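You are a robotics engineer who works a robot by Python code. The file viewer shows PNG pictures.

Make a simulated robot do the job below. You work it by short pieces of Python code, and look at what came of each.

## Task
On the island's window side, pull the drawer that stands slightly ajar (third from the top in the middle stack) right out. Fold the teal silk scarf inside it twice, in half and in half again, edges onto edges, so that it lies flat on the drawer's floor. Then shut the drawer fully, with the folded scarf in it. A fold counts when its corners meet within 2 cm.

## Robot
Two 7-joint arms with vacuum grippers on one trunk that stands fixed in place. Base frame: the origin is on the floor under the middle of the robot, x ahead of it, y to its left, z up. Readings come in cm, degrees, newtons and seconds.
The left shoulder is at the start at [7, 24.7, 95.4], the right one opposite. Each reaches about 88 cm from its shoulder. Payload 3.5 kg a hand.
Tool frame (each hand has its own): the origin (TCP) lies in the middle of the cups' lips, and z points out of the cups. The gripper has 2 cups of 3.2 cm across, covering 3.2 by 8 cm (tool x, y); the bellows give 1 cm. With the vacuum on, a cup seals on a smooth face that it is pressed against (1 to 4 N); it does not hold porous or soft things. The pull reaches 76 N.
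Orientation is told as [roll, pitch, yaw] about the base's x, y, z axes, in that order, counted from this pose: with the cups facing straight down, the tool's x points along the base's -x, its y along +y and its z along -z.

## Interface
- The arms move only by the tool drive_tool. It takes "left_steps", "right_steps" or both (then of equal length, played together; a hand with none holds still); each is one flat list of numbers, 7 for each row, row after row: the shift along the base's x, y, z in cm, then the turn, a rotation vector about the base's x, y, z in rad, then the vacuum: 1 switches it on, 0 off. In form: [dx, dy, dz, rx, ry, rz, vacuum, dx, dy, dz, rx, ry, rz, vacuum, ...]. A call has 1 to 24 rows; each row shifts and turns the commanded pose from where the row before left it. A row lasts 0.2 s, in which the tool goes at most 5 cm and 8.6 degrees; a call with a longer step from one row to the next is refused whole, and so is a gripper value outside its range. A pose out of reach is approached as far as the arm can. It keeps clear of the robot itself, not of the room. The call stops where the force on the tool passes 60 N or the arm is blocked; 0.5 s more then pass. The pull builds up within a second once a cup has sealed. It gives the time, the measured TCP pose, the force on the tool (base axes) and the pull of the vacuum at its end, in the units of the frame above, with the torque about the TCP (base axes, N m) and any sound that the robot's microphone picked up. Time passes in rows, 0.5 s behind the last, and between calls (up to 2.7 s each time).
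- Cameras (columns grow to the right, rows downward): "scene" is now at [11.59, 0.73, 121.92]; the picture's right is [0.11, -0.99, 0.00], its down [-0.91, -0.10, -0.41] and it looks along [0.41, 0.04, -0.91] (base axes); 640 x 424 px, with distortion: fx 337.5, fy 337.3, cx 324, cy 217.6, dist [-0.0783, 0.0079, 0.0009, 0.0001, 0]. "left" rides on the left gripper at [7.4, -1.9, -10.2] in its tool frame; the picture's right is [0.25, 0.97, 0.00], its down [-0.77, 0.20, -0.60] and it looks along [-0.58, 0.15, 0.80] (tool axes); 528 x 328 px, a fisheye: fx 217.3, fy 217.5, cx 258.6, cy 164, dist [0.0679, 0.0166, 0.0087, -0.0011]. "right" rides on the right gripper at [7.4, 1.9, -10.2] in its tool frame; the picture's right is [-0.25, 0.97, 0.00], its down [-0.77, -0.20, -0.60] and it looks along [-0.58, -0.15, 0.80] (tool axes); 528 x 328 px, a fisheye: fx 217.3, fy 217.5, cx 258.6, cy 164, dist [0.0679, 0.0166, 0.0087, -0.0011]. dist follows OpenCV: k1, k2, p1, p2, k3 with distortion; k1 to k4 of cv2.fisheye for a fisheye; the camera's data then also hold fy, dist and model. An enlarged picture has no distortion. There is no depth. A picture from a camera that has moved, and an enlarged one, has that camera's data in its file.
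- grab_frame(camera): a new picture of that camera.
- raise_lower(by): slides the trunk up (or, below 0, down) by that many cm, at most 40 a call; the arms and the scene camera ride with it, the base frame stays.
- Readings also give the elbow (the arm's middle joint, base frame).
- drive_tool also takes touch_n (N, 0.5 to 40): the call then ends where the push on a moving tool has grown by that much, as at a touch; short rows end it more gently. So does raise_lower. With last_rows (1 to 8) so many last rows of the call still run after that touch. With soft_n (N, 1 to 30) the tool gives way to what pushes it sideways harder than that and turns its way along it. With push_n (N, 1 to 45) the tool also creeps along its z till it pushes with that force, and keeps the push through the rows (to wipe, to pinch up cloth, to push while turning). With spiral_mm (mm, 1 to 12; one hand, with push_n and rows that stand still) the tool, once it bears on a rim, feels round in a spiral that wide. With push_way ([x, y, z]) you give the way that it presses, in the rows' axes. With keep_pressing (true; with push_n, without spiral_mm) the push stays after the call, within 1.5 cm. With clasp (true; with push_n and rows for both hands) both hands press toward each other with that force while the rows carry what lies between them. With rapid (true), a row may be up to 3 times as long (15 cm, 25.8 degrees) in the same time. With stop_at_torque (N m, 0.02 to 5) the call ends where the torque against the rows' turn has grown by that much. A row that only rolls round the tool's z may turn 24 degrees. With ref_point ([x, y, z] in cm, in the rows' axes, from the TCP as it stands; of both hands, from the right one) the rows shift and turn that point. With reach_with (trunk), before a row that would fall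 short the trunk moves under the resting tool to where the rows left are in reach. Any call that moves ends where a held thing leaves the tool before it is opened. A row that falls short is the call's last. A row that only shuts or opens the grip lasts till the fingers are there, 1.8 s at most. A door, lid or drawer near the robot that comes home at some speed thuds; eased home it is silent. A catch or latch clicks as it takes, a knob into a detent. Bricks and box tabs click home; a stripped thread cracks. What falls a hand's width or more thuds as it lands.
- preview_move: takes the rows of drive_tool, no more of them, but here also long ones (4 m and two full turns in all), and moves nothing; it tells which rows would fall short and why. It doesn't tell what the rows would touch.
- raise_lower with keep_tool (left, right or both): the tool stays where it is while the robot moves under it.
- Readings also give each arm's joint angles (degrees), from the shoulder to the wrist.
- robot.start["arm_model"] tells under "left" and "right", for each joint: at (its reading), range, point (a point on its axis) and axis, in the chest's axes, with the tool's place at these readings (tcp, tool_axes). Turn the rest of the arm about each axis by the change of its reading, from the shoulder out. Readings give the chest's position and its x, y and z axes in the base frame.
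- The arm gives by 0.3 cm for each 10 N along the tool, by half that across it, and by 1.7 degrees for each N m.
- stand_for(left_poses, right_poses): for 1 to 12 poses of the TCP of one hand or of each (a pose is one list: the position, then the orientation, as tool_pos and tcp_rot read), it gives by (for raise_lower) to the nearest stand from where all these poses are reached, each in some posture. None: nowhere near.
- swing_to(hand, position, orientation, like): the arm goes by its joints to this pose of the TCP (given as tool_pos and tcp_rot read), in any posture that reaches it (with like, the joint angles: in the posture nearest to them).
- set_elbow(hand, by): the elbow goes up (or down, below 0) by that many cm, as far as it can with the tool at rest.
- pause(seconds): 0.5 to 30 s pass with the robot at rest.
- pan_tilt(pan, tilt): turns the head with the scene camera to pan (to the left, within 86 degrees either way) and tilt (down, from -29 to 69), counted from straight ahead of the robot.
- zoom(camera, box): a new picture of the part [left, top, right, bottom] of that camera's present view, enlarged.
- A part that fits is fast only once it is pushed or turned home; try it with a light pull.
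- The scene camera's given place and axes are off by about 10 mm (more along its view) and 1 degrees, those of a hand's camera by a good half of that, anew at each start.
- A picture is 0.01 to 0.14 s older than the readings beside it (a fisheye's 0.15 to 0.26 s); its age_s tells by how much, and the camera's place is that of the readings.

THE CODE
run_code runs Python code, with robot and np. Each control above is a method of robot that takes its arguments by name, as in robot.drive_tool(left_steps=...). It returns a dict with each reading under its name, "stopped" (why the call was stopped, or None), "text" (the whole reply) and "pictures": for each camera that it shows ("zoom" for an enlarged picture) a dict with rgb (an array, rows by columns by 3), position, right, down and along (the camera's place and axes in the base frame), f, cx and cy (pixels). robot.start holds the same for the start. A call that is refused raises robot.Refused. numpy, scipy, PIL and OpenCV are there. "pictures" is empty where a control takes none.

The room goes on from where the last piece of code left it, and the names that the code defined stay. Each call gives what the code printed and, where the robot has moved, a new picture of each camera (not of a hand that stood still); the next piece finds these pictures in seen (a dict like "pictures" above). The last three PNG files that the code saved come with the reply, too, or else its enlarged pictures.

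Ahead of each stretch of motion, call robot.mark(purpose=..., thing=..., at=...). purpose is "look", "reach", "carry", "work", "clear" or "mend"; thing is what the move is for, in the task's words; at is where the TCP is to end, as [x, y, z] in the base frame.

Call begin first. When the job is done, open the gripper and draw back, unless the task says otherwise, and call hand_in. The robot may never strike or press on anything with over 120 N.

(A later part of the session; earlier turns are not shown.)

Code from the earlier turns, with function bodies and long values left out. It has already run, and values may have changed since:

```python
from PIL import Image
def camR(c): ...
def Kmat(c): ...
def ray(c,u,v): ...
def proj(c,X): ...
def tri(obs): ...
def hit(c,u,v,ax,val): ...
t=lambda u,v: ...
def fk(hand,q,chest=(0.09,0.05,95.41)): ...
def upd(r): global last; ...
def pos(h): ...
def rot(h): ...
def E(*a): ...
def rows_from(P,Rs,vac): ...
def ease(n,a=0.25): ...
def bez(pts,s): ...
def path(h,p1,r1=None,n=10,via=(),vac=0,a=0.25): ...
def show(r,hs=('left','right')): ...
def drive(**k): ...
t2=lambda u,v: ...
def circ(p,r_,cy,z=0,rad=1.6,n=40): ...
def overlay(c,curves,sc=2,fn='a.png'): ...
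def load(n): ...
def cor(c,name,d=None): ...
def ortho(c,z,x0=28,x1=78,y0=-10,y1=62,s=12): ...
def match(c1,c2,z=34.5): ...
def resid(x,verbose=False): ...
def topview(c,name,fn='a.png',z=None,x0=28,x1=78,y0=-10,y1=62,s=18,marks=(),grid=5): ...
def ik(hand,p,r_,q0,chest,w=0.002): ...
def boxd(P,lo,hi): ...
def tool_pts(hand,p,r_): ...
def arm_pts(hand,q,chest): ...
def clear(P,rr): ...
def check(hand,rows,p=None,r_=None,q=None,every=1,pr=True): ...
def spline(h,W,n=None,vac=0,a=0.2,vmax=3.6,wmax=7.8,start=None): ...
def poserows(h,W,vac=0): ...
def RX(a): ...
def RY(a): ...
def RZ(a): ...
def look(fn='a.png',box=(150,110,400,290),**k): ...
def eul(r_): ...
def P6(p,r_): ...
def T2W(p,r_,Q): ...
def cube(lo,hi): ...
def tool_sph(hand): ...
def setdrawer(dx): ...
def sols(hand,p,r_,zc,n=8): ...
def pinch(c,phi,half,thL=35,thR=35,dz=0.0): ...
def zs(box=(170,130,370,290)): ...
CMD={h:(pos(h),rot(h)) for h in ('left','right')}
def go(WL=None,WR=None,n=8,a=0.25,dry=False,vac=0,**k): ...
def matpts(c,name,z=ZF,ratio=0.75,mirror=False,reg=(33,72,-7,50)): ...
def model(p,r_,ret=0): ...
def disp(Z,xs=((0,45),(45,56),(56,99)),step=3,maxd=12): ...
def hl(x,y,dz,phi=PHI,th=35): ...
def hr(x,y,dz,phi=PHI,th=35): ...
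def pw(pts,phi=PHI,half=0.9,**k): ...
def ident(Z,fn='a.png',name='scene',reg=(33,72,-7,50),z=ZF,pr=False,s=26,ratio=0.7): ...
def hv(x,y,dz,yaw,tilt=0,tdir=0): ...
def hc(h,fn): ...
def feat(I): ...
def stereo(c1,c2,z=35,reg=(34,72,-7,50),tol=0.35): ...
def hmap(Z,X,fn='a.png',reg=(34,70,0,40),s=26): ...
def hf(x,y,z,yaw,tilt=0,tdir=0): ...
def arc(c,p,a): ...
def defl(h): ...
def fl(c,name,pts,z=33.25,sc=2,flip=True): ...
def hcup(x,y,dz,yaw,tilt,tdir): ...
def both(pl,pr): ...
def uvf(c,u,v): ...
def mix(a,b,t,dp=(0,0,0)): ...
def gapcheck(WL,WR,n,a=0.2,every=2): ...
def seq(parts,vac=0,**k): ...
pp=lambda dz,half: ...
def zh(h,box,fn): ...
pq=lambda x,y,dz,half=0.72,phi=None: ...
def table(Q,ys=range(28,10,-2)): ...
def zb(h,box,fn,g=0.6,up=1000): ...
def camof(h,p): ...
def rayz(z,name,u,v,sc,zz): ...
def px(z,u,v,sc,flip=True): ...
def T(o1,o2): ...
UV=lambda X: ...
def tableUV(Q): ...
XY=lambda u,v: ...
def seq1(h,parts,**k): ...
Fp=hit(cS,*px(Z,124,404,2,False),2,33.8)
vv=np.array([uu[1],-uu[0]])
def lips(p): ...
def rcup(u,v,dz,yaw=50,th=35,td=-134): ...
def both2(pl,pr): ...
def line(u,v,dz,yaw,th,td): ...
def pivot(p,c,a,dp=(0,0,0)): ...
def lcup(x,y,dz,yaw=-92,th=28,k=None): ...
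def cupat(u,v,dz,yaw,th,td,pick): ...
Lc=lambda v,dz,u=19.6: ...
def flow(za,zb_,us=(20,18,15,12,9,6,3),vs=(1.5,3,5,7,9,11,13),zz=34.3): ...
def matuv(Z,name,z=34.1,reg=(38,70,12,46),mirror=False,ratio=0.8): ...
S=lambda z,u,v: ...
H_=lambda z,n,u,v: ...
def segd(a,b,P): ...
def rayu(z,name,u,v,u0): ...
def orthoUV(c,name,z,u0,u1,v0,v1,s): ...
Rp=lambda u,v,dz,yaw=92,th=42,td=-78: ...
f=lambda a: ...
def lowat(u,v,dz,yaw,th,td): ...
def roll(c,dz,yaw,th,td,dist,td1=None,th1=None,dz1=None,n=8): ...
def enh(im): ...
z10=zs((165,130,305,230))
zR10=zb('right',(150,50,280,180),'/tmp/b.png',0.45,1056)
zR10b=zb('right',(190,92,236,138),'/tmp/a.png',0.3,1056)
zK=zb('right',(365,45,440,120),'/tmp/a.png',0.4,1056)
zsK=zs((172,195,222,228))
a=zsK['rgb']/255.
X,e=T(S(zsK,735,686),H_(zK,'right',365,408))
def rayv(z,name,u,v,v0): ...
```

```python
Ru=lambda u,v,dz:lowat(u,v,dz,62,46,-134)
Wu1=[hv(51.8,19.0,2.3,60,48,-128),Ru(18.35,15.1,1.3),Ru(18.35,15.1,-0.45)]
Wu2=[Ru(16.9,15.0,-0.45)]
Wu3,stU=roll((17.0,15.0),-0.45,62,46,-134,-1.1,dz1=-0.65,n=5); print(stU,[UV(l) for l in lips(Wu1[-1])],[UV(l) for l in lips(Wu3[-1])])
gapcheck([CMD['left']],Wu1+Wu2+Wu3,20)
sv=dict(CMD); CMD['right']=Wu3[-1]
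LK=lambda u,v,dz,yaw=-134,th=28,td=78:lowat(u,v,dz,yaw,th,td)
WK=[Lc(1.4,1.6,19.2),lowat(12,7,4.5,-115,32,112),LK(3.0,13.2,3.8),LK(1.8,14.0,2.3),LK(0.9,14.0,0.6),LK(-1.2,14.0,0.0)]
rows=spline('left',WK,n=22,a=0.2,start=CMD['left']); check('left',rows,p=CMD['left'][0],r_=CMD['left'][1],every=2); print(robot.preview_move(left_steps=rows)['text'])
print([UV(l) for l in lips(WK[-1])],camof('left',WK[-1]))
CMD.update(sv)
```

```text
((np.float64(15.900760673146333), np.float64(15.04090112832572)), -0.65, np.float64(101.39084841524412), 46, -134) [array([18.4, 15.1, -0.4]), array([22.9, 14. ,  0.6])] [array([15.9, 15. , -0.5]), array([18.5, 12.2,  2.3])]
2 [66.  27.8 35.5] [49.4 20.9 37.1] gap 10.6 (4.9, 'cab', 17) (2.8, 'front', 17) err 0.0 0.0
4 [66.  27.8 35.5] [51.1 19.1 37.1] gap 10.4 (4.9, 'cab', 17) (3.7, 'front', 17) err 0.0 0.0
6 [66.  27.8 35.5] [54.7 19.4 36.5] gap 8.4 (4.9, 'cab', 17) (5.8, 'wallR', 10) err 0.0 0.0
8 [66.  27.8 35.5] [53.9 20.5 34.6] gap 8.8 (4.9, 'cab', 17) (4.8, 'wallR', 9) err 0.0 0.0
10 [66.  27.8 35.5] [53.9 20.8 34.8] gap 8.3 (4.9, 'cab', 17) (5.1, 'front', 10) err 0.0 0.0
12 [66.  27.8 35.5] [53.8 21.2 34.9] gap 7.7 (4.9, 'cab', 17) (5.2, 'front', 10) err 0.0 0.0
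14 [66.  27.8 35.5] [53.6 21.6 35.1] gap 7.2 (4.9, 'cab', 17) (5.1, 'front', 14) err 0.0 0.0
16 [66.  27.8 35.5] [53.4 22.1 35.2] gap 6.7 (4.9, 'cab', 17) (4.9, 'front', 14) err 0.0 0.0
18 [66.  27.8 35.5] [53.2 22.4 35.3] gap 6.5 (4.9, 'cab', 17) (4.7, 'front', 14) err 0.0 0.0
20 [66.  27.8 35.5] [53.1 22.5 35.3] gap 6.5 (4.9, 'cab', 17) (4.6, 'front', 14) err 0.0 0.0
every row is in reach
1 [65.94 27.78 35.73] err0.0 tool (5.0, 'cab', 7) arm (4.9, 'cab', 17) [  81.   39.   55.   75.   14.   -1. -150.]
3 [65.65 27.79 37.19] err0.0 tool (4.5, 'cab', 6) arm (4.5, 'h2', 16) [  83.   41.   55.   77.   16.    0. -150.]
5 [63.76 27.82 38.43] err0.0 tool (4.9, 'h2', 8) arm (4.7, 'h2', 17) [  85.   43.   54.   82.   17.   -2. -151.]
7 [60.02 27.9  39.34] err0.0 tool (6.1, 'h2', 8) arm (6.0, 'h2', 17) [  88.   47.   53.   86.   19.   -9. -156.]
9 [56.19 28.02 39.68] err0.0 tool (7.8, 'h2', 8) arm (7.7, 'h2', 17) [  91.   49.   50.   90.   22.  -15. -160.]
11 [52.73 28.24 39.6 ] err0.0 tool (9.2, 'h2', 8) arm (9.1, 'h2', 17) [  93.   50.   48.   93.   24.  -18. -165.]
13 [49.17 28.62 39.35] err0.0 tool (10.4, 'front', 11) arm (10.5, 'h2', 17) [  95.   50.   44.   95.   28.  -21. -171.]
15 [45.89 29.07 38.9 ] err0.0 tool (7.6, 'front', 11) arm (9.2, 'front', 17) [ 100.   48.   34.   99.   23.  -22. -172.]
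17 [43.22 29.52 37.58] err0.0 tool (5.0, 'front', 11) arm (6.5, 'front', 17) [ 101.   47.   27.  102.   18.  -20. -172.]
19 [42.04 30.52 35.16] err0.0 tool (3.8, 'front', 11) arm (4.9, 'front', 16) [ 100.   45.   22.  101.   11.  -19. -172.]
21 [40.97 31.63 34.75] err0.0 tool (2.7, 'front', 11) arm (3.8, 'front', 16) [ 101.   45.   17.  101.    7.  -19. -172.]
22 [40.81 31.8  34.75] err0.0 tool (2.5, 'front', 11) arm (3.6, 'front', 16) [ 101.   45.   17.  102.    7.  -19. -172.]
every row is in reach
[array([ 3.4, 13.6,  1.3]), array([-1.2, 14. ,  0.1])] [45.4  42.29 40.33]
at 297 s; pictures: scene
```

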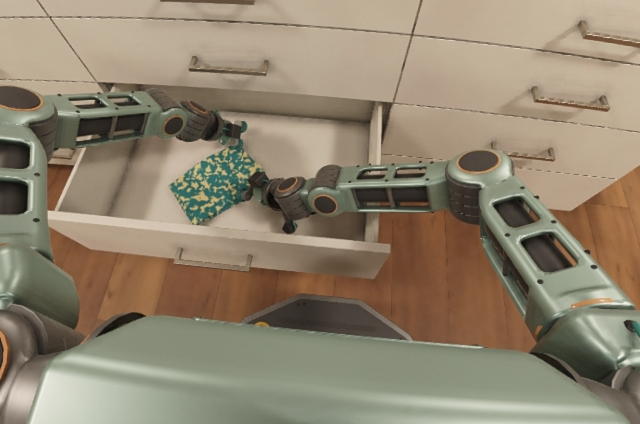

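```python
robot.mark(purpose='work',thing='teal silk scarf',at=[float(x) for x in Wu3[-1][0]])
Wu1=[hv(52.6,19.3,2.3,60,48,-128),Ru(18.35,15.1,1.2),Ru(18.35,15.1,-0.45)]
r=seq1('right',[(Wu1,10),(Wu2,5),(Wu3,8)])
z11=zs((165,130,305,230)); Image.fromarray(z11['rgb']).resize((1280,844),Image.LANCZOS).save('/tmp/a.png'); flow(z10,z11,vs=(3,5,7,9,11,13,15))
zR11=zb('right',(200,40,380,220),'/tmp/b.png',0.45,1056)
```

```text
t 302.1 stopped None chest [0.04, 0.06, 80.35] []
  right [52.97, 22.26, 35.23] [-40.5, -24.2, 110.1] F [-0.2, 0.7, 0.6] T [-0.03, 0.06, -0.02] pull 0.0 q [75.7, -16.1, 50.7, 66.6, 14.8, 28.3, -113.3] el [38.93, -12.45, 70.4]
u\v (3, 5, 7, 9, 11, 13, 15)
20  -0.0, 0.2   -0.2, 0.4   -0.4, 0.3   -1.4, 2.6?  -1.9,-3.2?   2.4, 0.6?   1.8,-1.9?
18   0.0, 0.0   -0.1, 0.1   -0.4, 0.3    3.1, 5.9?   1.2,-3.6?  -8.1,-2.2?   1.4, 5.4 
15  -0.1,-0.1   -0.1,-0.1   -0.3,-0.1   -0.3, 0.0?   1.8,-4.6?   1.9,-3.4?   2.6,-4.1?
12  -0.1,-0.2   -0.1,-0.3   -0.1,-0.5   -0.2,-0.6   -0.2,-0.8?  -0.3,-0.6?  -1.6, 0.1?
9  -0.0,-0.1   -0.0,-0.1   -0.0,-0.2   -0.0,-0.1    0.0,-0.2   -0.0,-0.2?   0.2,-0.1?
6  -0.0,-0.1   -0.0,-0.1   -0.0,-0.1   -0.0,-0.1   -0.0,-0.1   -0.0,-0.1    0.0,-0.1 
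3  -0.1,-0.1   -0.0,-0.1   -0.0,-0.1   -0.0,-0.1    0.0,-0.1    0.0,-0.1    0.0,-0.1
at 302 s; pictures: scene, right, a.png, b.png
```

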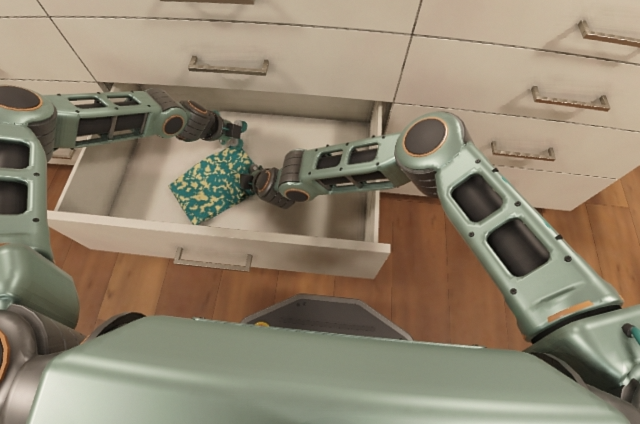

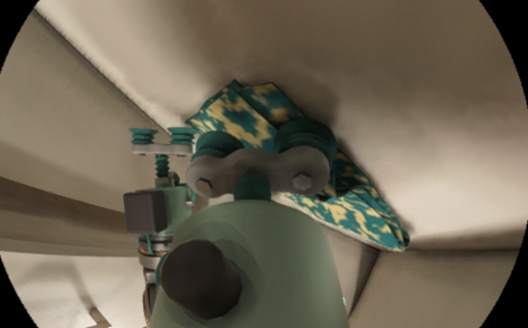

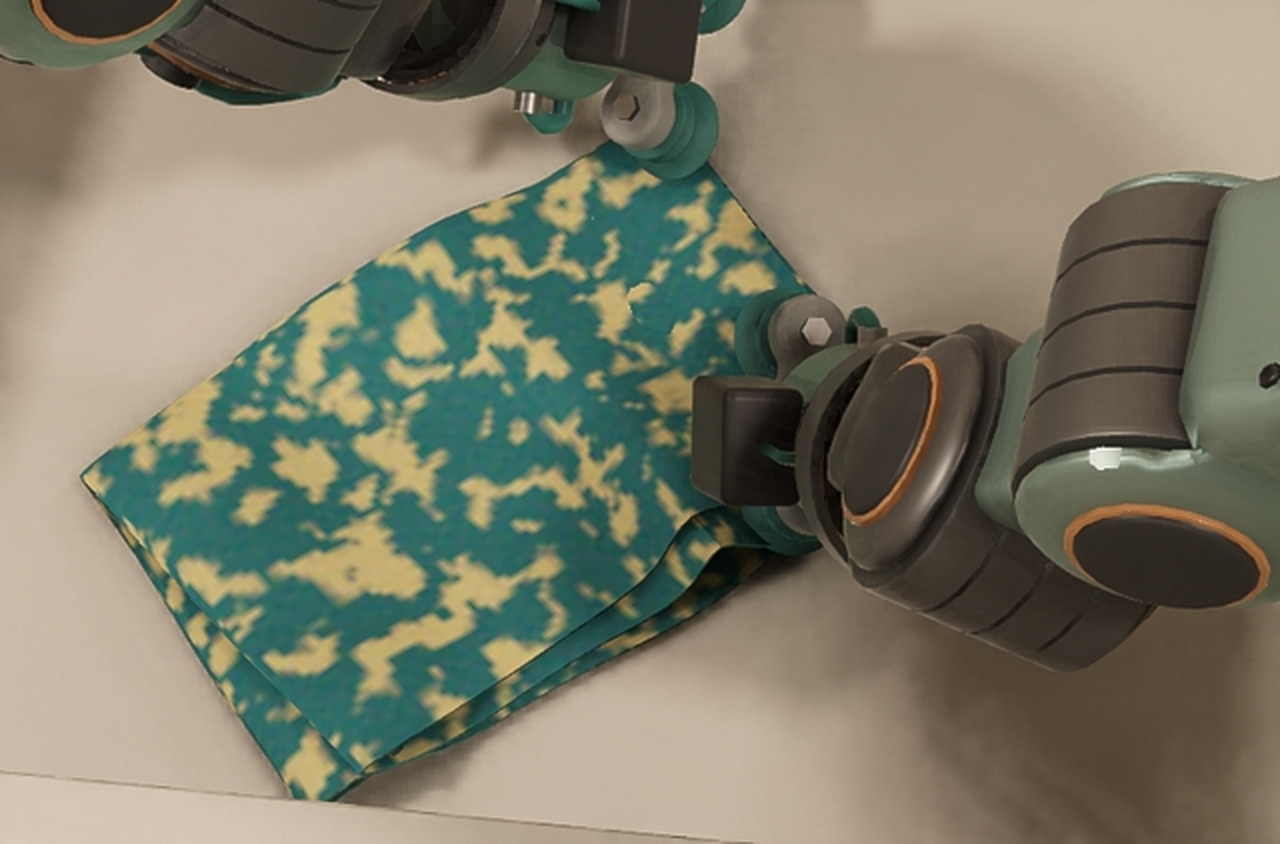

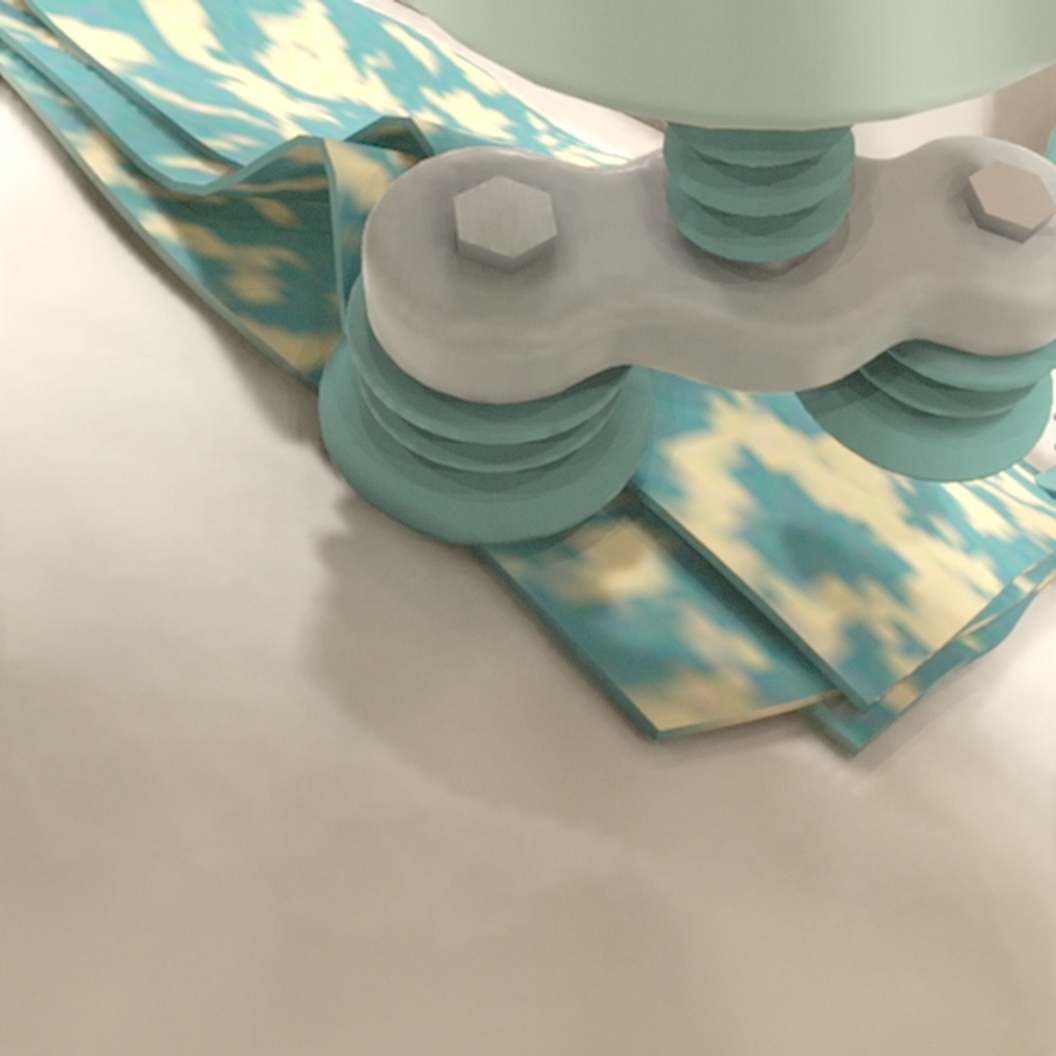

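```python
for nm,p,z_ in (('TL',(858,745),33.42),('TR',(868,703),33.8),('BR',(657,733),33.42),('BRhem',(480,548),33.42)): print(nm,UV(rayz(zR11,'right',*p,2,z_)))
LK=lambda u,v,dz,yaw=-116,th=30,td=84:lowat(u,v,dz,yaw,th,td)
WK=[Lc(1.4,1.7,19.2),lowat(12,5.5,4.3,-106,32,115),LK(3.2,12.0,4.0),LK(2.0,14.0,2.6)]
WK2=[LK(1.5,14.1,1.4),LK(0.6,14.1,0.4),LK(-1.0,14.0,0.0)]
gapcheck(WK+WK2,[CMD['right']],22)
rows=spline('left',WK+WK2,n=22,a=0.2,start=CMD['left']); check('left',rows,p=CMD['left'][0],r_=CMD['left'][1],every=7)
print([UV(l) for l in lips(WK2[-1])],camof('left',WK2[-1]))
```

```text
TL [20.3 13.9  0.1]
TR [20.2 13.9  0.5]
BR [19.2 15.9  0.1]
BRhem [16.9 15.8  0.1]
2 [65.9 27.8 36.4] [53.1 22.5 35.3] gap 6.9 (4.7, 'h2', 15) (4.6, 'front', 14) err 0.0 0.0
4 [65.1 27.9 37.8] [53.1 22.5 35.3] gap 7.5 (4.4, 'h2', 16) (4.6, 'front', 14) err 0.0 0.0
6 [62.1 28.5 38.9] [53.1 22.5 35.3] gap 6.2 (5.3, 'h2', 17) (4.6, 'front', 14) err 0.0 0.0
8 [58.3 29.3 39.4] [53.1 22.5 35.3] gap 5.8 (7.1, 'h2', 17) (4.6, 'front', 14) err 0.0 0.0
10 [55.  29.7 39.4] [53.1 22.5 35.3] gap 6.2 (8.7, 'h2', 17) (4.6, 'front', 14) err 0.0 0.0
12 [51.6 30.2 39.2] [53.1 22.5 35.3] gap 6.0 (10.2, 'h2', 17) (4.6, 'front', 14) err 0.0 0.0
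14 [48.2 30.5 38.9] [53.1 22.5 35.3] gap 5.6 (10.3, 'front', 1) (4.6, 'front', 14) err 0.0 0.0
16 [45.1 30.5 38.4] [53.1 22.5 35.3] gap 5.4 (7.2, 'front', 1) (4.6, 'front', 14) err 0.0 0.0
18 [43.2 30.4 36. ] [53.1 22.5 35.3] gap 6.5 (5.3, 'front', 1) (4.6, 'front', 14) err 0.0 0.0
20 [42.  31.6 34.7] [53.1 22.5 35.3] gap 8.5 (3.9, 'front', 16) (4.6, 'front', 14) err 0.0 0.0
22 [41.5 32.2 34.6] [53.1 22.5 35.3] gap 9.2 (3.4, 'front', 16) (4.6, 'front', 14) err 0.0 0.0
every row is in reach
1 [65.94 27.78 35.73] err0.0 tool (5.0, 'cab', 7) arm (4.9, 'cab', 17) [  81.   39.   55.   75.   14.   -1. -150.]
8 [58.28 29.25 39.36] err0.0 tool (7.3, 'h2', 8) arm (7.1, 'h2', 17) [  89.   49.   53.   86.   22.  -14. -153.]
15 [46.68 30.59 38.73] err0.0 tool (8.8, 'front', 1) arm (9.2, 'front', 17) [  94.   54.   45.   97.   30.  -22. -162.]
22 [41.49 32.24 34.61] err0.0 tool (3.6, 'front', 1) arm (3.4, 'front', 16) [  89.   58.   43.  100.   26.  -18. -166.]
[array([ 3.4, 12.2,  0.9]), array([-1. , 14. ,  0.1])] [43.46 43.78 39.64]
at 302 s; pictures: scene
```

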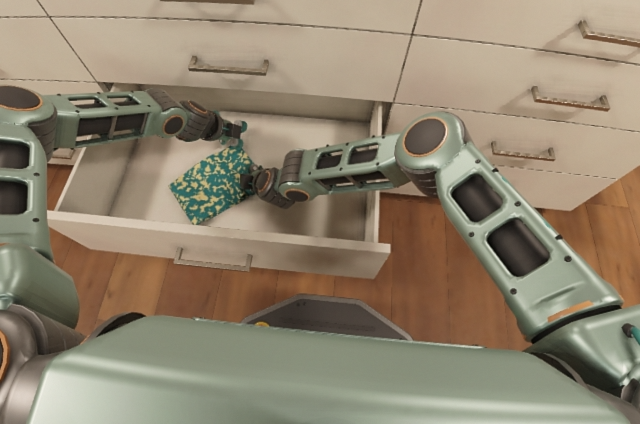

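```python
robot.mark(purpose='reach',thing='teal silk scarf',at=[float(x) for x in WK[-1][0]])
r=go(WL=WK,n=14)
z12=zs((165,130,305,230)); Image.fromarray(z12['rgb']).resize((1280,844),Image.LANCZOS).save('/tmp/a.png'); flow(z11,z12,vs=(1,3,5,7,9,11))
g=hc('left','/tmp/b.png')
zR12=zb('right',(200,40,380,220),'/tmp/c.png',0.45,1056)
```

```text
t 305.3 stopped None chest [0.01, 0.05, 80.63] []
  left [43.43, 30.08, 37.11] [11.1, -28.4, -118.6] F [0.0, 0.0, -0.1] T [0.05, -0.02, 0.01] pull 0.0 q [91.6, 56.1, 44.0, 100.6, 27.7, -18.0, -162.5] el [28.64, 53.38, 78.92]
u\v (1, 3, 5, 7, 9, 11)
20   0.4,-12.2   -3.8,-14.4    0.0, 0.1?   0.0, 0.1?  -0.0, 0.0    0.0, 0.0?
18   6.5,-8.8    0.1, 0.1   -0.0, 0.1   -0.0, 0.1   -0.1,-0.2?  -0.0, 0.0 
15   0.0,-0.0   -0.0, 0.1   -0.0, 0.1   -0.1, 0.1   -0.1, 0.1?   0.3,-1.8?
12   0.0, 0.0    0.0, 0.0    0.0, 0.0   -0.0, 0.0   -0.1,-0.0?  -1.4, 0.0?
9  -0.0, 0.0    0.0, 0.0   -0.0, 0.0   -0.0, 0.0   -0.0,-0.0?  -2.2,-0.6?
6   0.0, 0.0   -0.0, 0.0   -0.1,-0.0?   1.7, 1.3?  -6.2,-1.2?  -3.6, 0.6?
3   6.2,-1.6?  -0.7,-7.8?   3.1,-2.6?   3.6, 6.0?  11.4,-3.1?   2.9, 2.3?
at 305 s; pictures: scene, left, a.png, b.png, c.png
```

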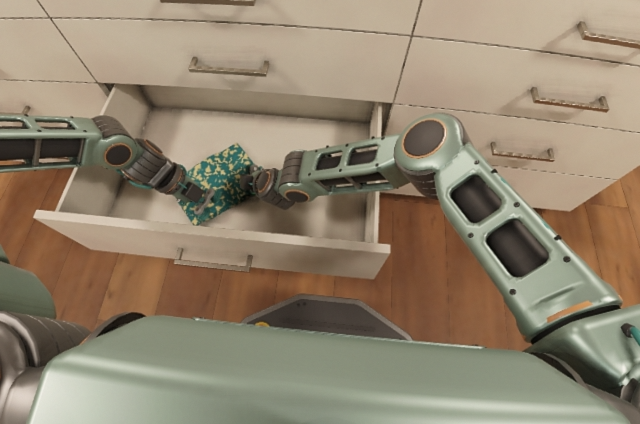

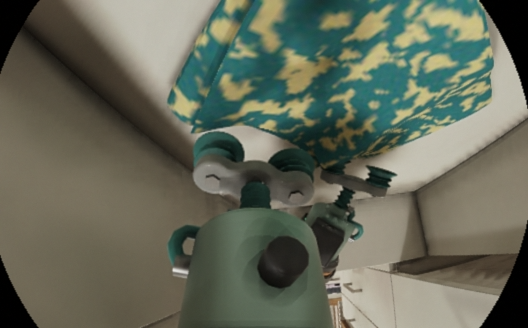

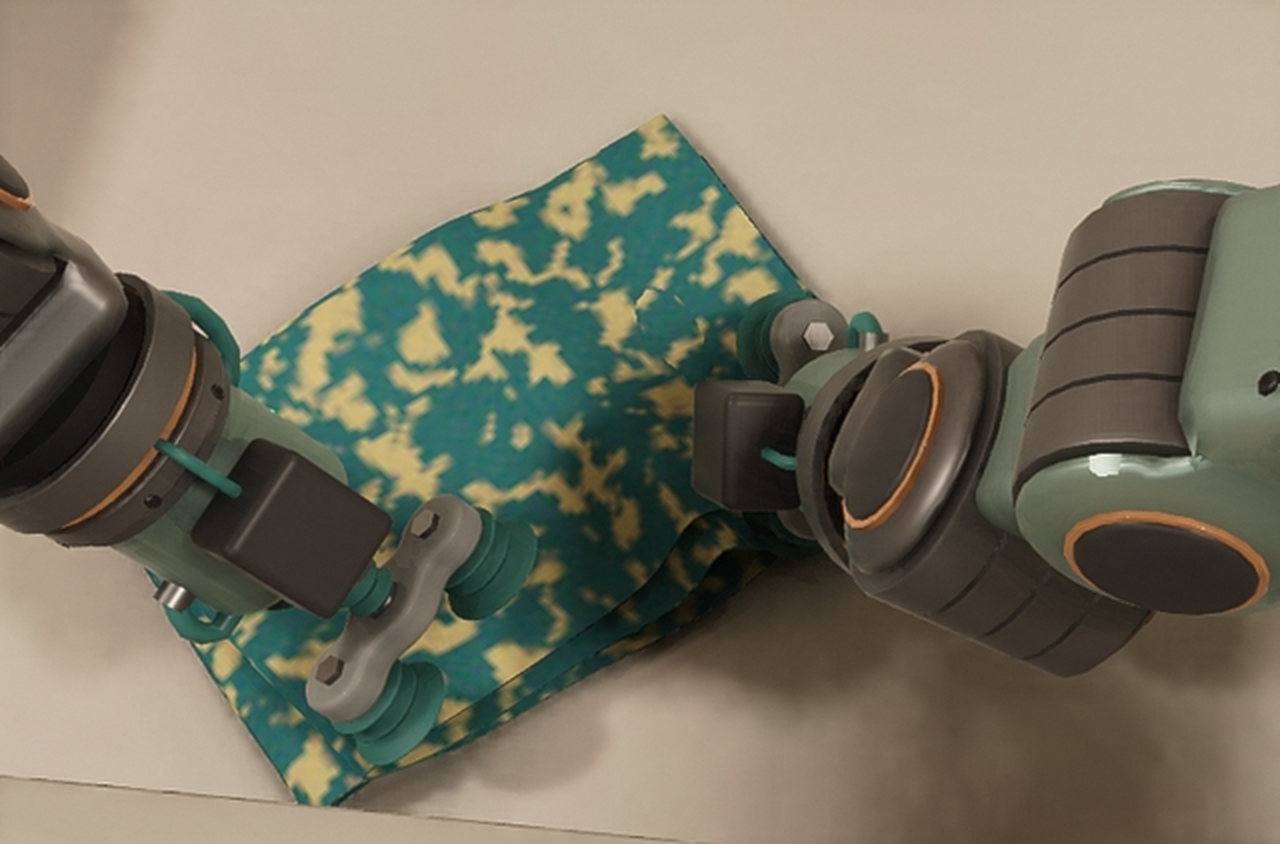

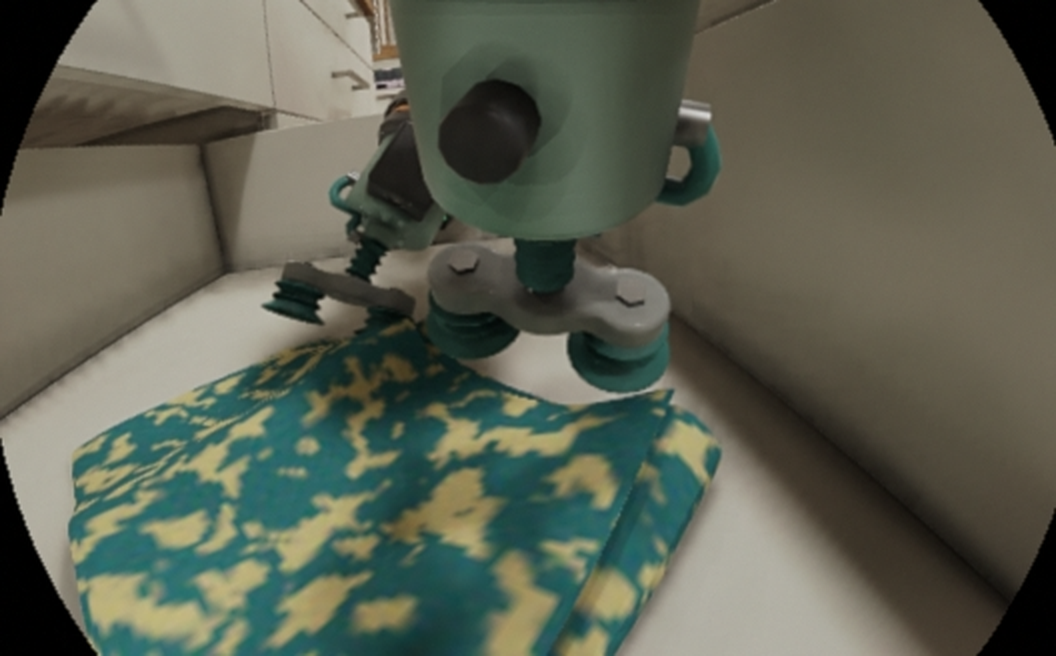

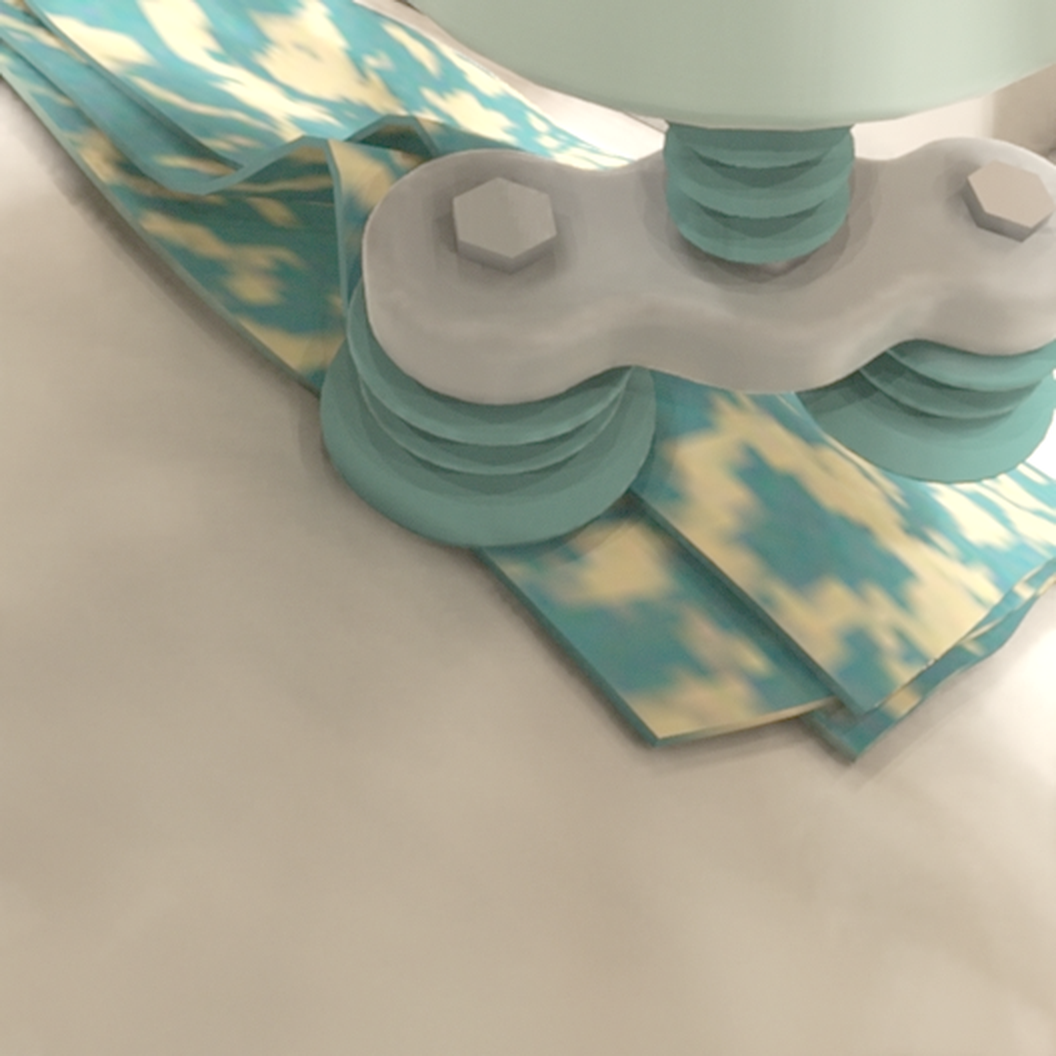

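```python
WK2=[LK(1.7,14.1,1.4),LK(0.9,14.1,0.45),LK(-0.1,14.1,0.05),LK(-0.9,14.05,0.0)]
robot.mark(purpose='work',thing='teal silk scarf',at=[float(x) for x in WK2[-1][0]])
r=go(WL=WK2,n=11)
z13=zs((165,130,305,230)); Image.fromarray(z13['rgb']).resize((1280,844),Image.LANCZOS).save('/tmp/a.png'); flow(z12,z13,vs=(1,3,5,7,9,11))
g=hc('left','/tmp/b.png')
zR13=zb('right',(200,40,380,220),'/tmp/c.png',0.45,1056)
```

```text
t 307.7 stopped None chest [0.01, 0.08, 80.24] []
  left [41.2, 32.08, 34.46] [11.2, -28.4, -118.7] F [0.0, -0.1, 0.4] T [0.03, -0.02, 0.04] pull 0.0 q [88.8, 58.3, 42.3, 99.7, 25.4, -17.6, -166.2] el [27.53, 53.9, 77.45]
u\v (1, 3, 5, 7, 9, 11)
20  -0.0,-0.0   -0.0,-0.0   -0.1, 0.0   -0.1, 0.1   -0.1,-0.1    0.0,-0.0 
18  -0.0, 0.0   -0.1,-0.0   -0.1, 0.0   -0.1, 0.1   -0.3, 0.5?  -0.3,-0.3?
15  -0.1,-0.0   -0.1, 0.0   -0.1, 0.1   -0.1, 0.2   -0.1, 0.2   -0.2, 0.2 
12  -0.1, 0.1   -0.2, 0.2   -0.2, 0.3   -0.2, 0.3   -0.3, 0.3   -0.3, 0.2 
9  -0.1, 0.1   -0.2, 0.1   -0.2, 0.1   -0.3, 0.0   -0.5, 0.1?  -0.5, 0.0 
6  -2.4, 2.2?  -2.3, 1.8?  -0.4,-0.0?  -1.0, 0.3?  -3.2, 1.8   -3.5, 1.9 
3  -3.5, 2.4   -3.4, 2.3   -3.4, 2.2   -3.4, 2.2   -2.8, 2.2   -3.1, 1.7
at 308 s; pictures: scene, left, a.png, b.png, c.png
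```

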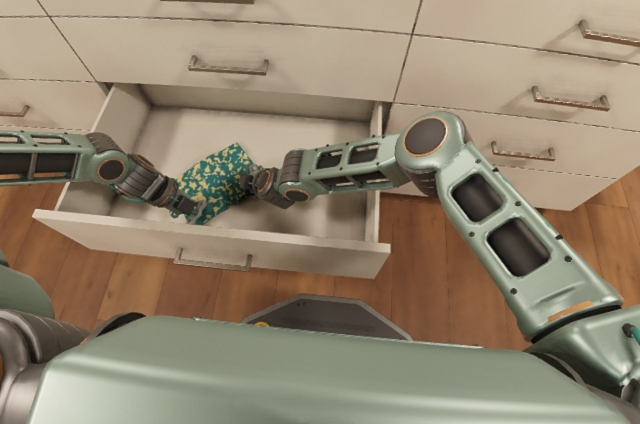

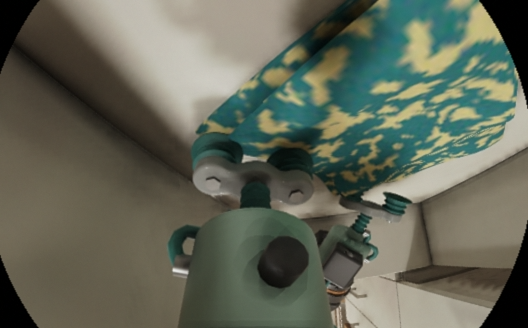

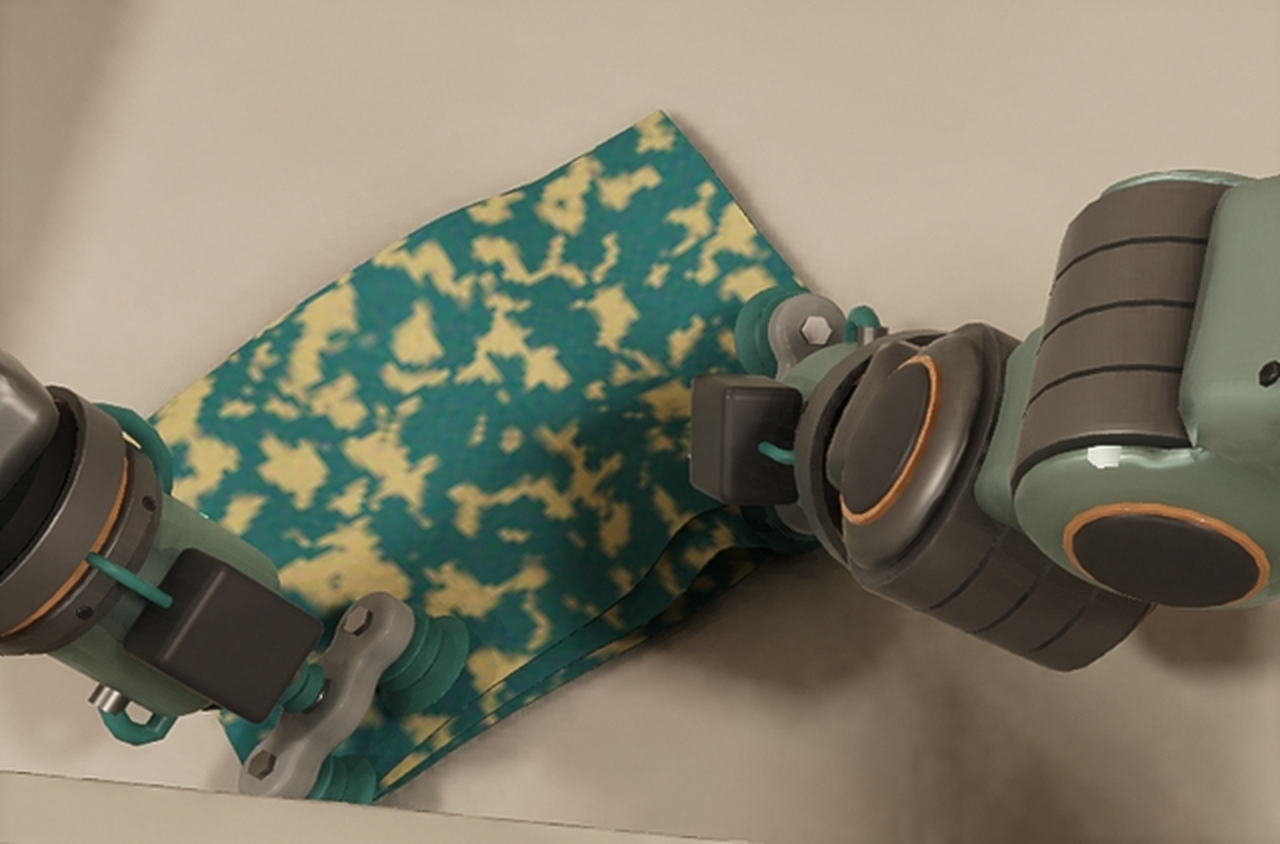

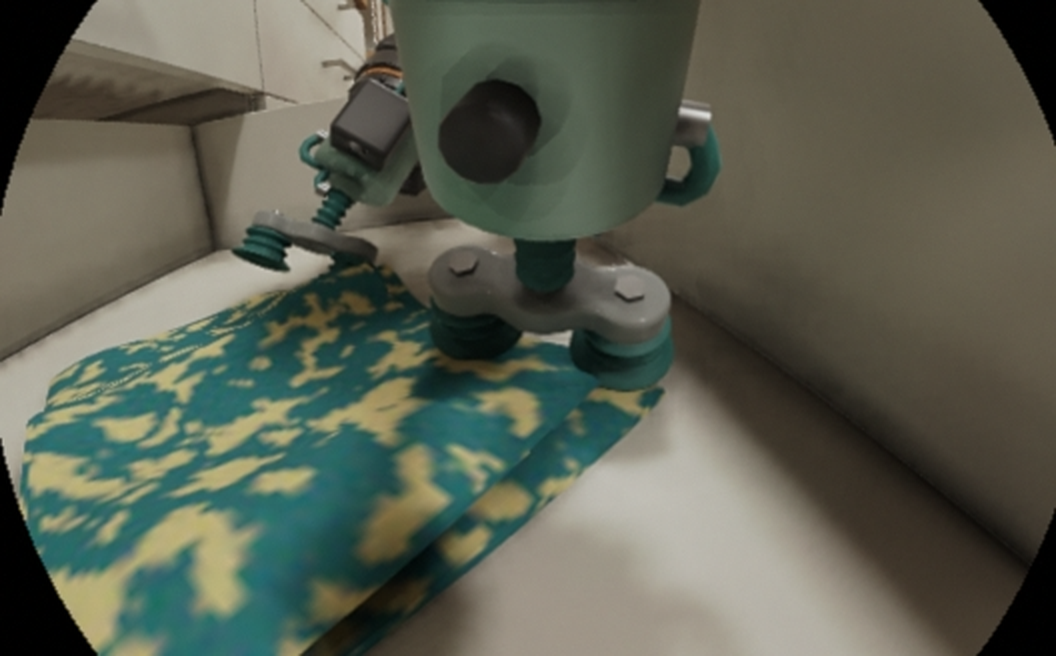

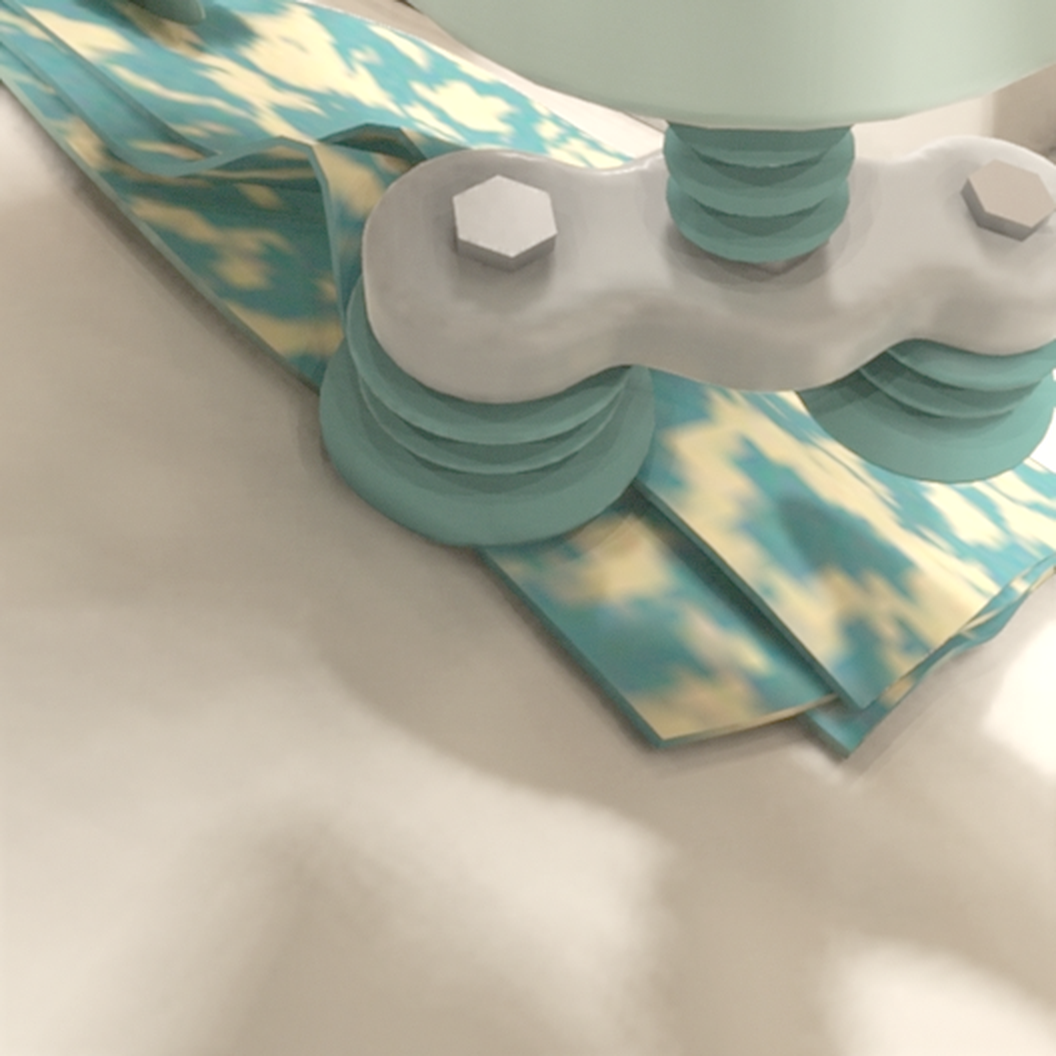

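```python
zL13=zb('left',(165,60,305,200),'/tmp/a.png',0.55,1056)
zRK=zb('right',(330,160,430,260),'/tmp/b.png',0.45,1056)
for nm,p,z_ in (('TL',(848,752),33.42),('TR',(863,705),33.8),('BR',(664,740),33.42)): print(nm,UV(rayz(zR13,'right',*p,2,z_)))
a=orthoUV(robot.zoom(camera='left',box=[150,10,400,200])['pictures']['zoom'],'left',33.8,-5,9,2,18,60); Image.fromarray(a).save('/tmp/c.png')
```

```text
TL [20.3 14.1  0.1]
TR [20.1 14.   0.5]
BR [19.3 15.9  0.1]
at 308 s; pictures: a.png, b.png, c.png
```

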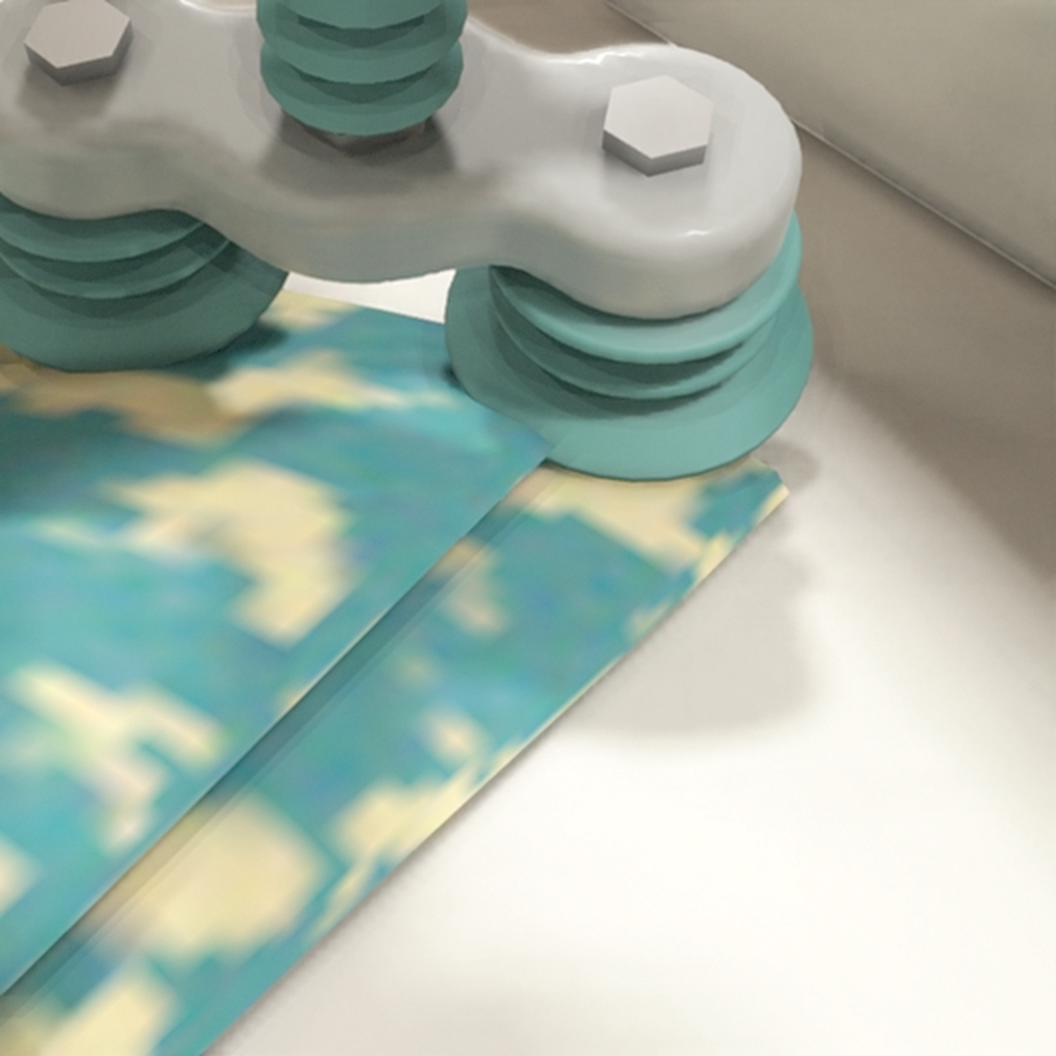

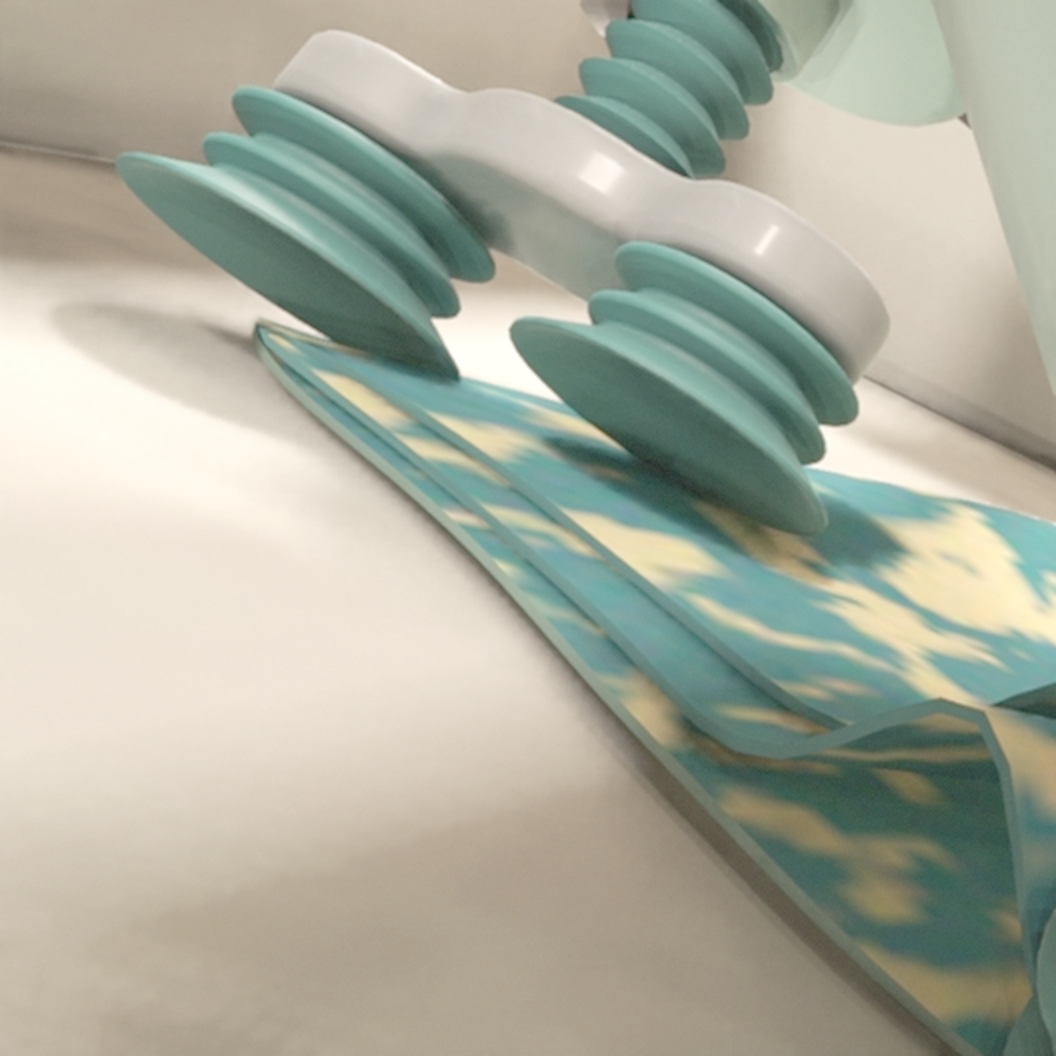

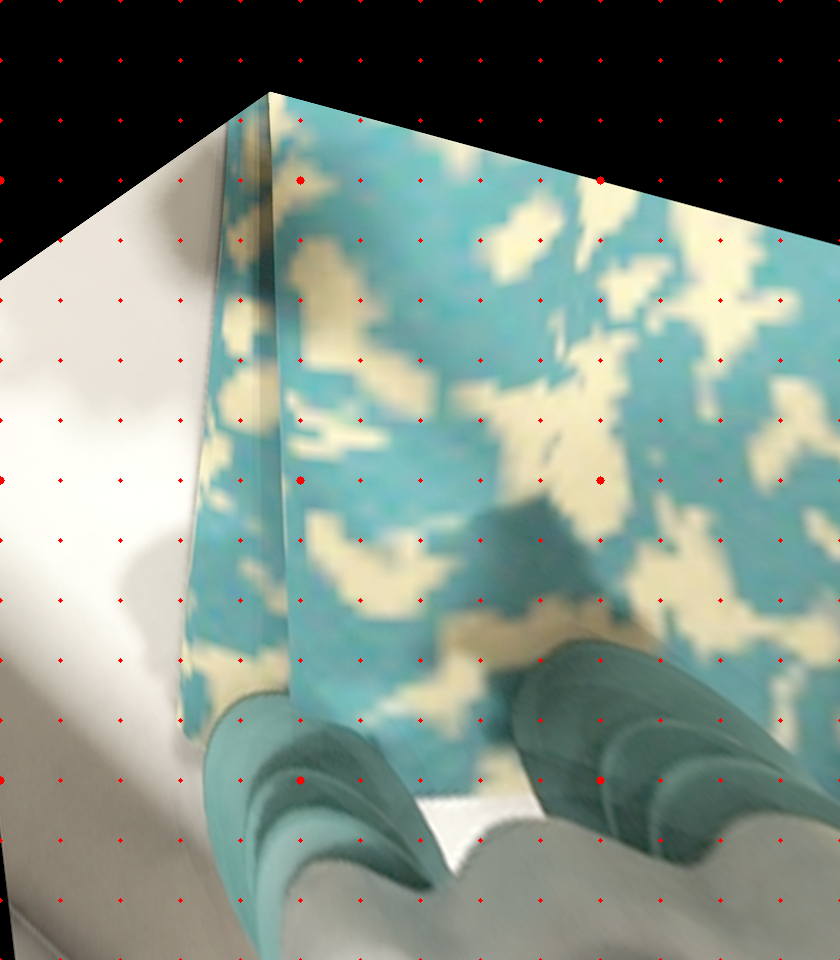

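```python
WK3=[LK(-1.0,13.9,-0.35),LK(-2.0,13.85,-0.35)]
robot.mark(purpose='work',thing='teal silk scarf',at=[float(x) for x in WK3[-1][0]])
r=go(WL=WK3,n=6)
zR14=zb('right',(200,40,380,220),'/tmp/c.png',0.45,1056)
zL14=zb('left',(165,60,305,200),'/tmp/a.png',0.55,1056)
zRK=zb('right',(330,160,430,260),'/tmp/b.png',0.45,1056)
```

```text
t 309.2 stopped None chest [0.01, 0.07, 80.24] []
  left [40.56, 33.05, 34.25] [11.3, -28.2, -118.7] F [0.4, -0.4, 2.0] T [0.0, 0.05, 0.0] pull 0.2 q [88.9, 59.4, 41.4, 99.7, 25.1, -17.8, -167.3] el [26.88, 54.51, 77.36]
at 309 s; pictures: scene, left, c.png, a.png, b.png
```

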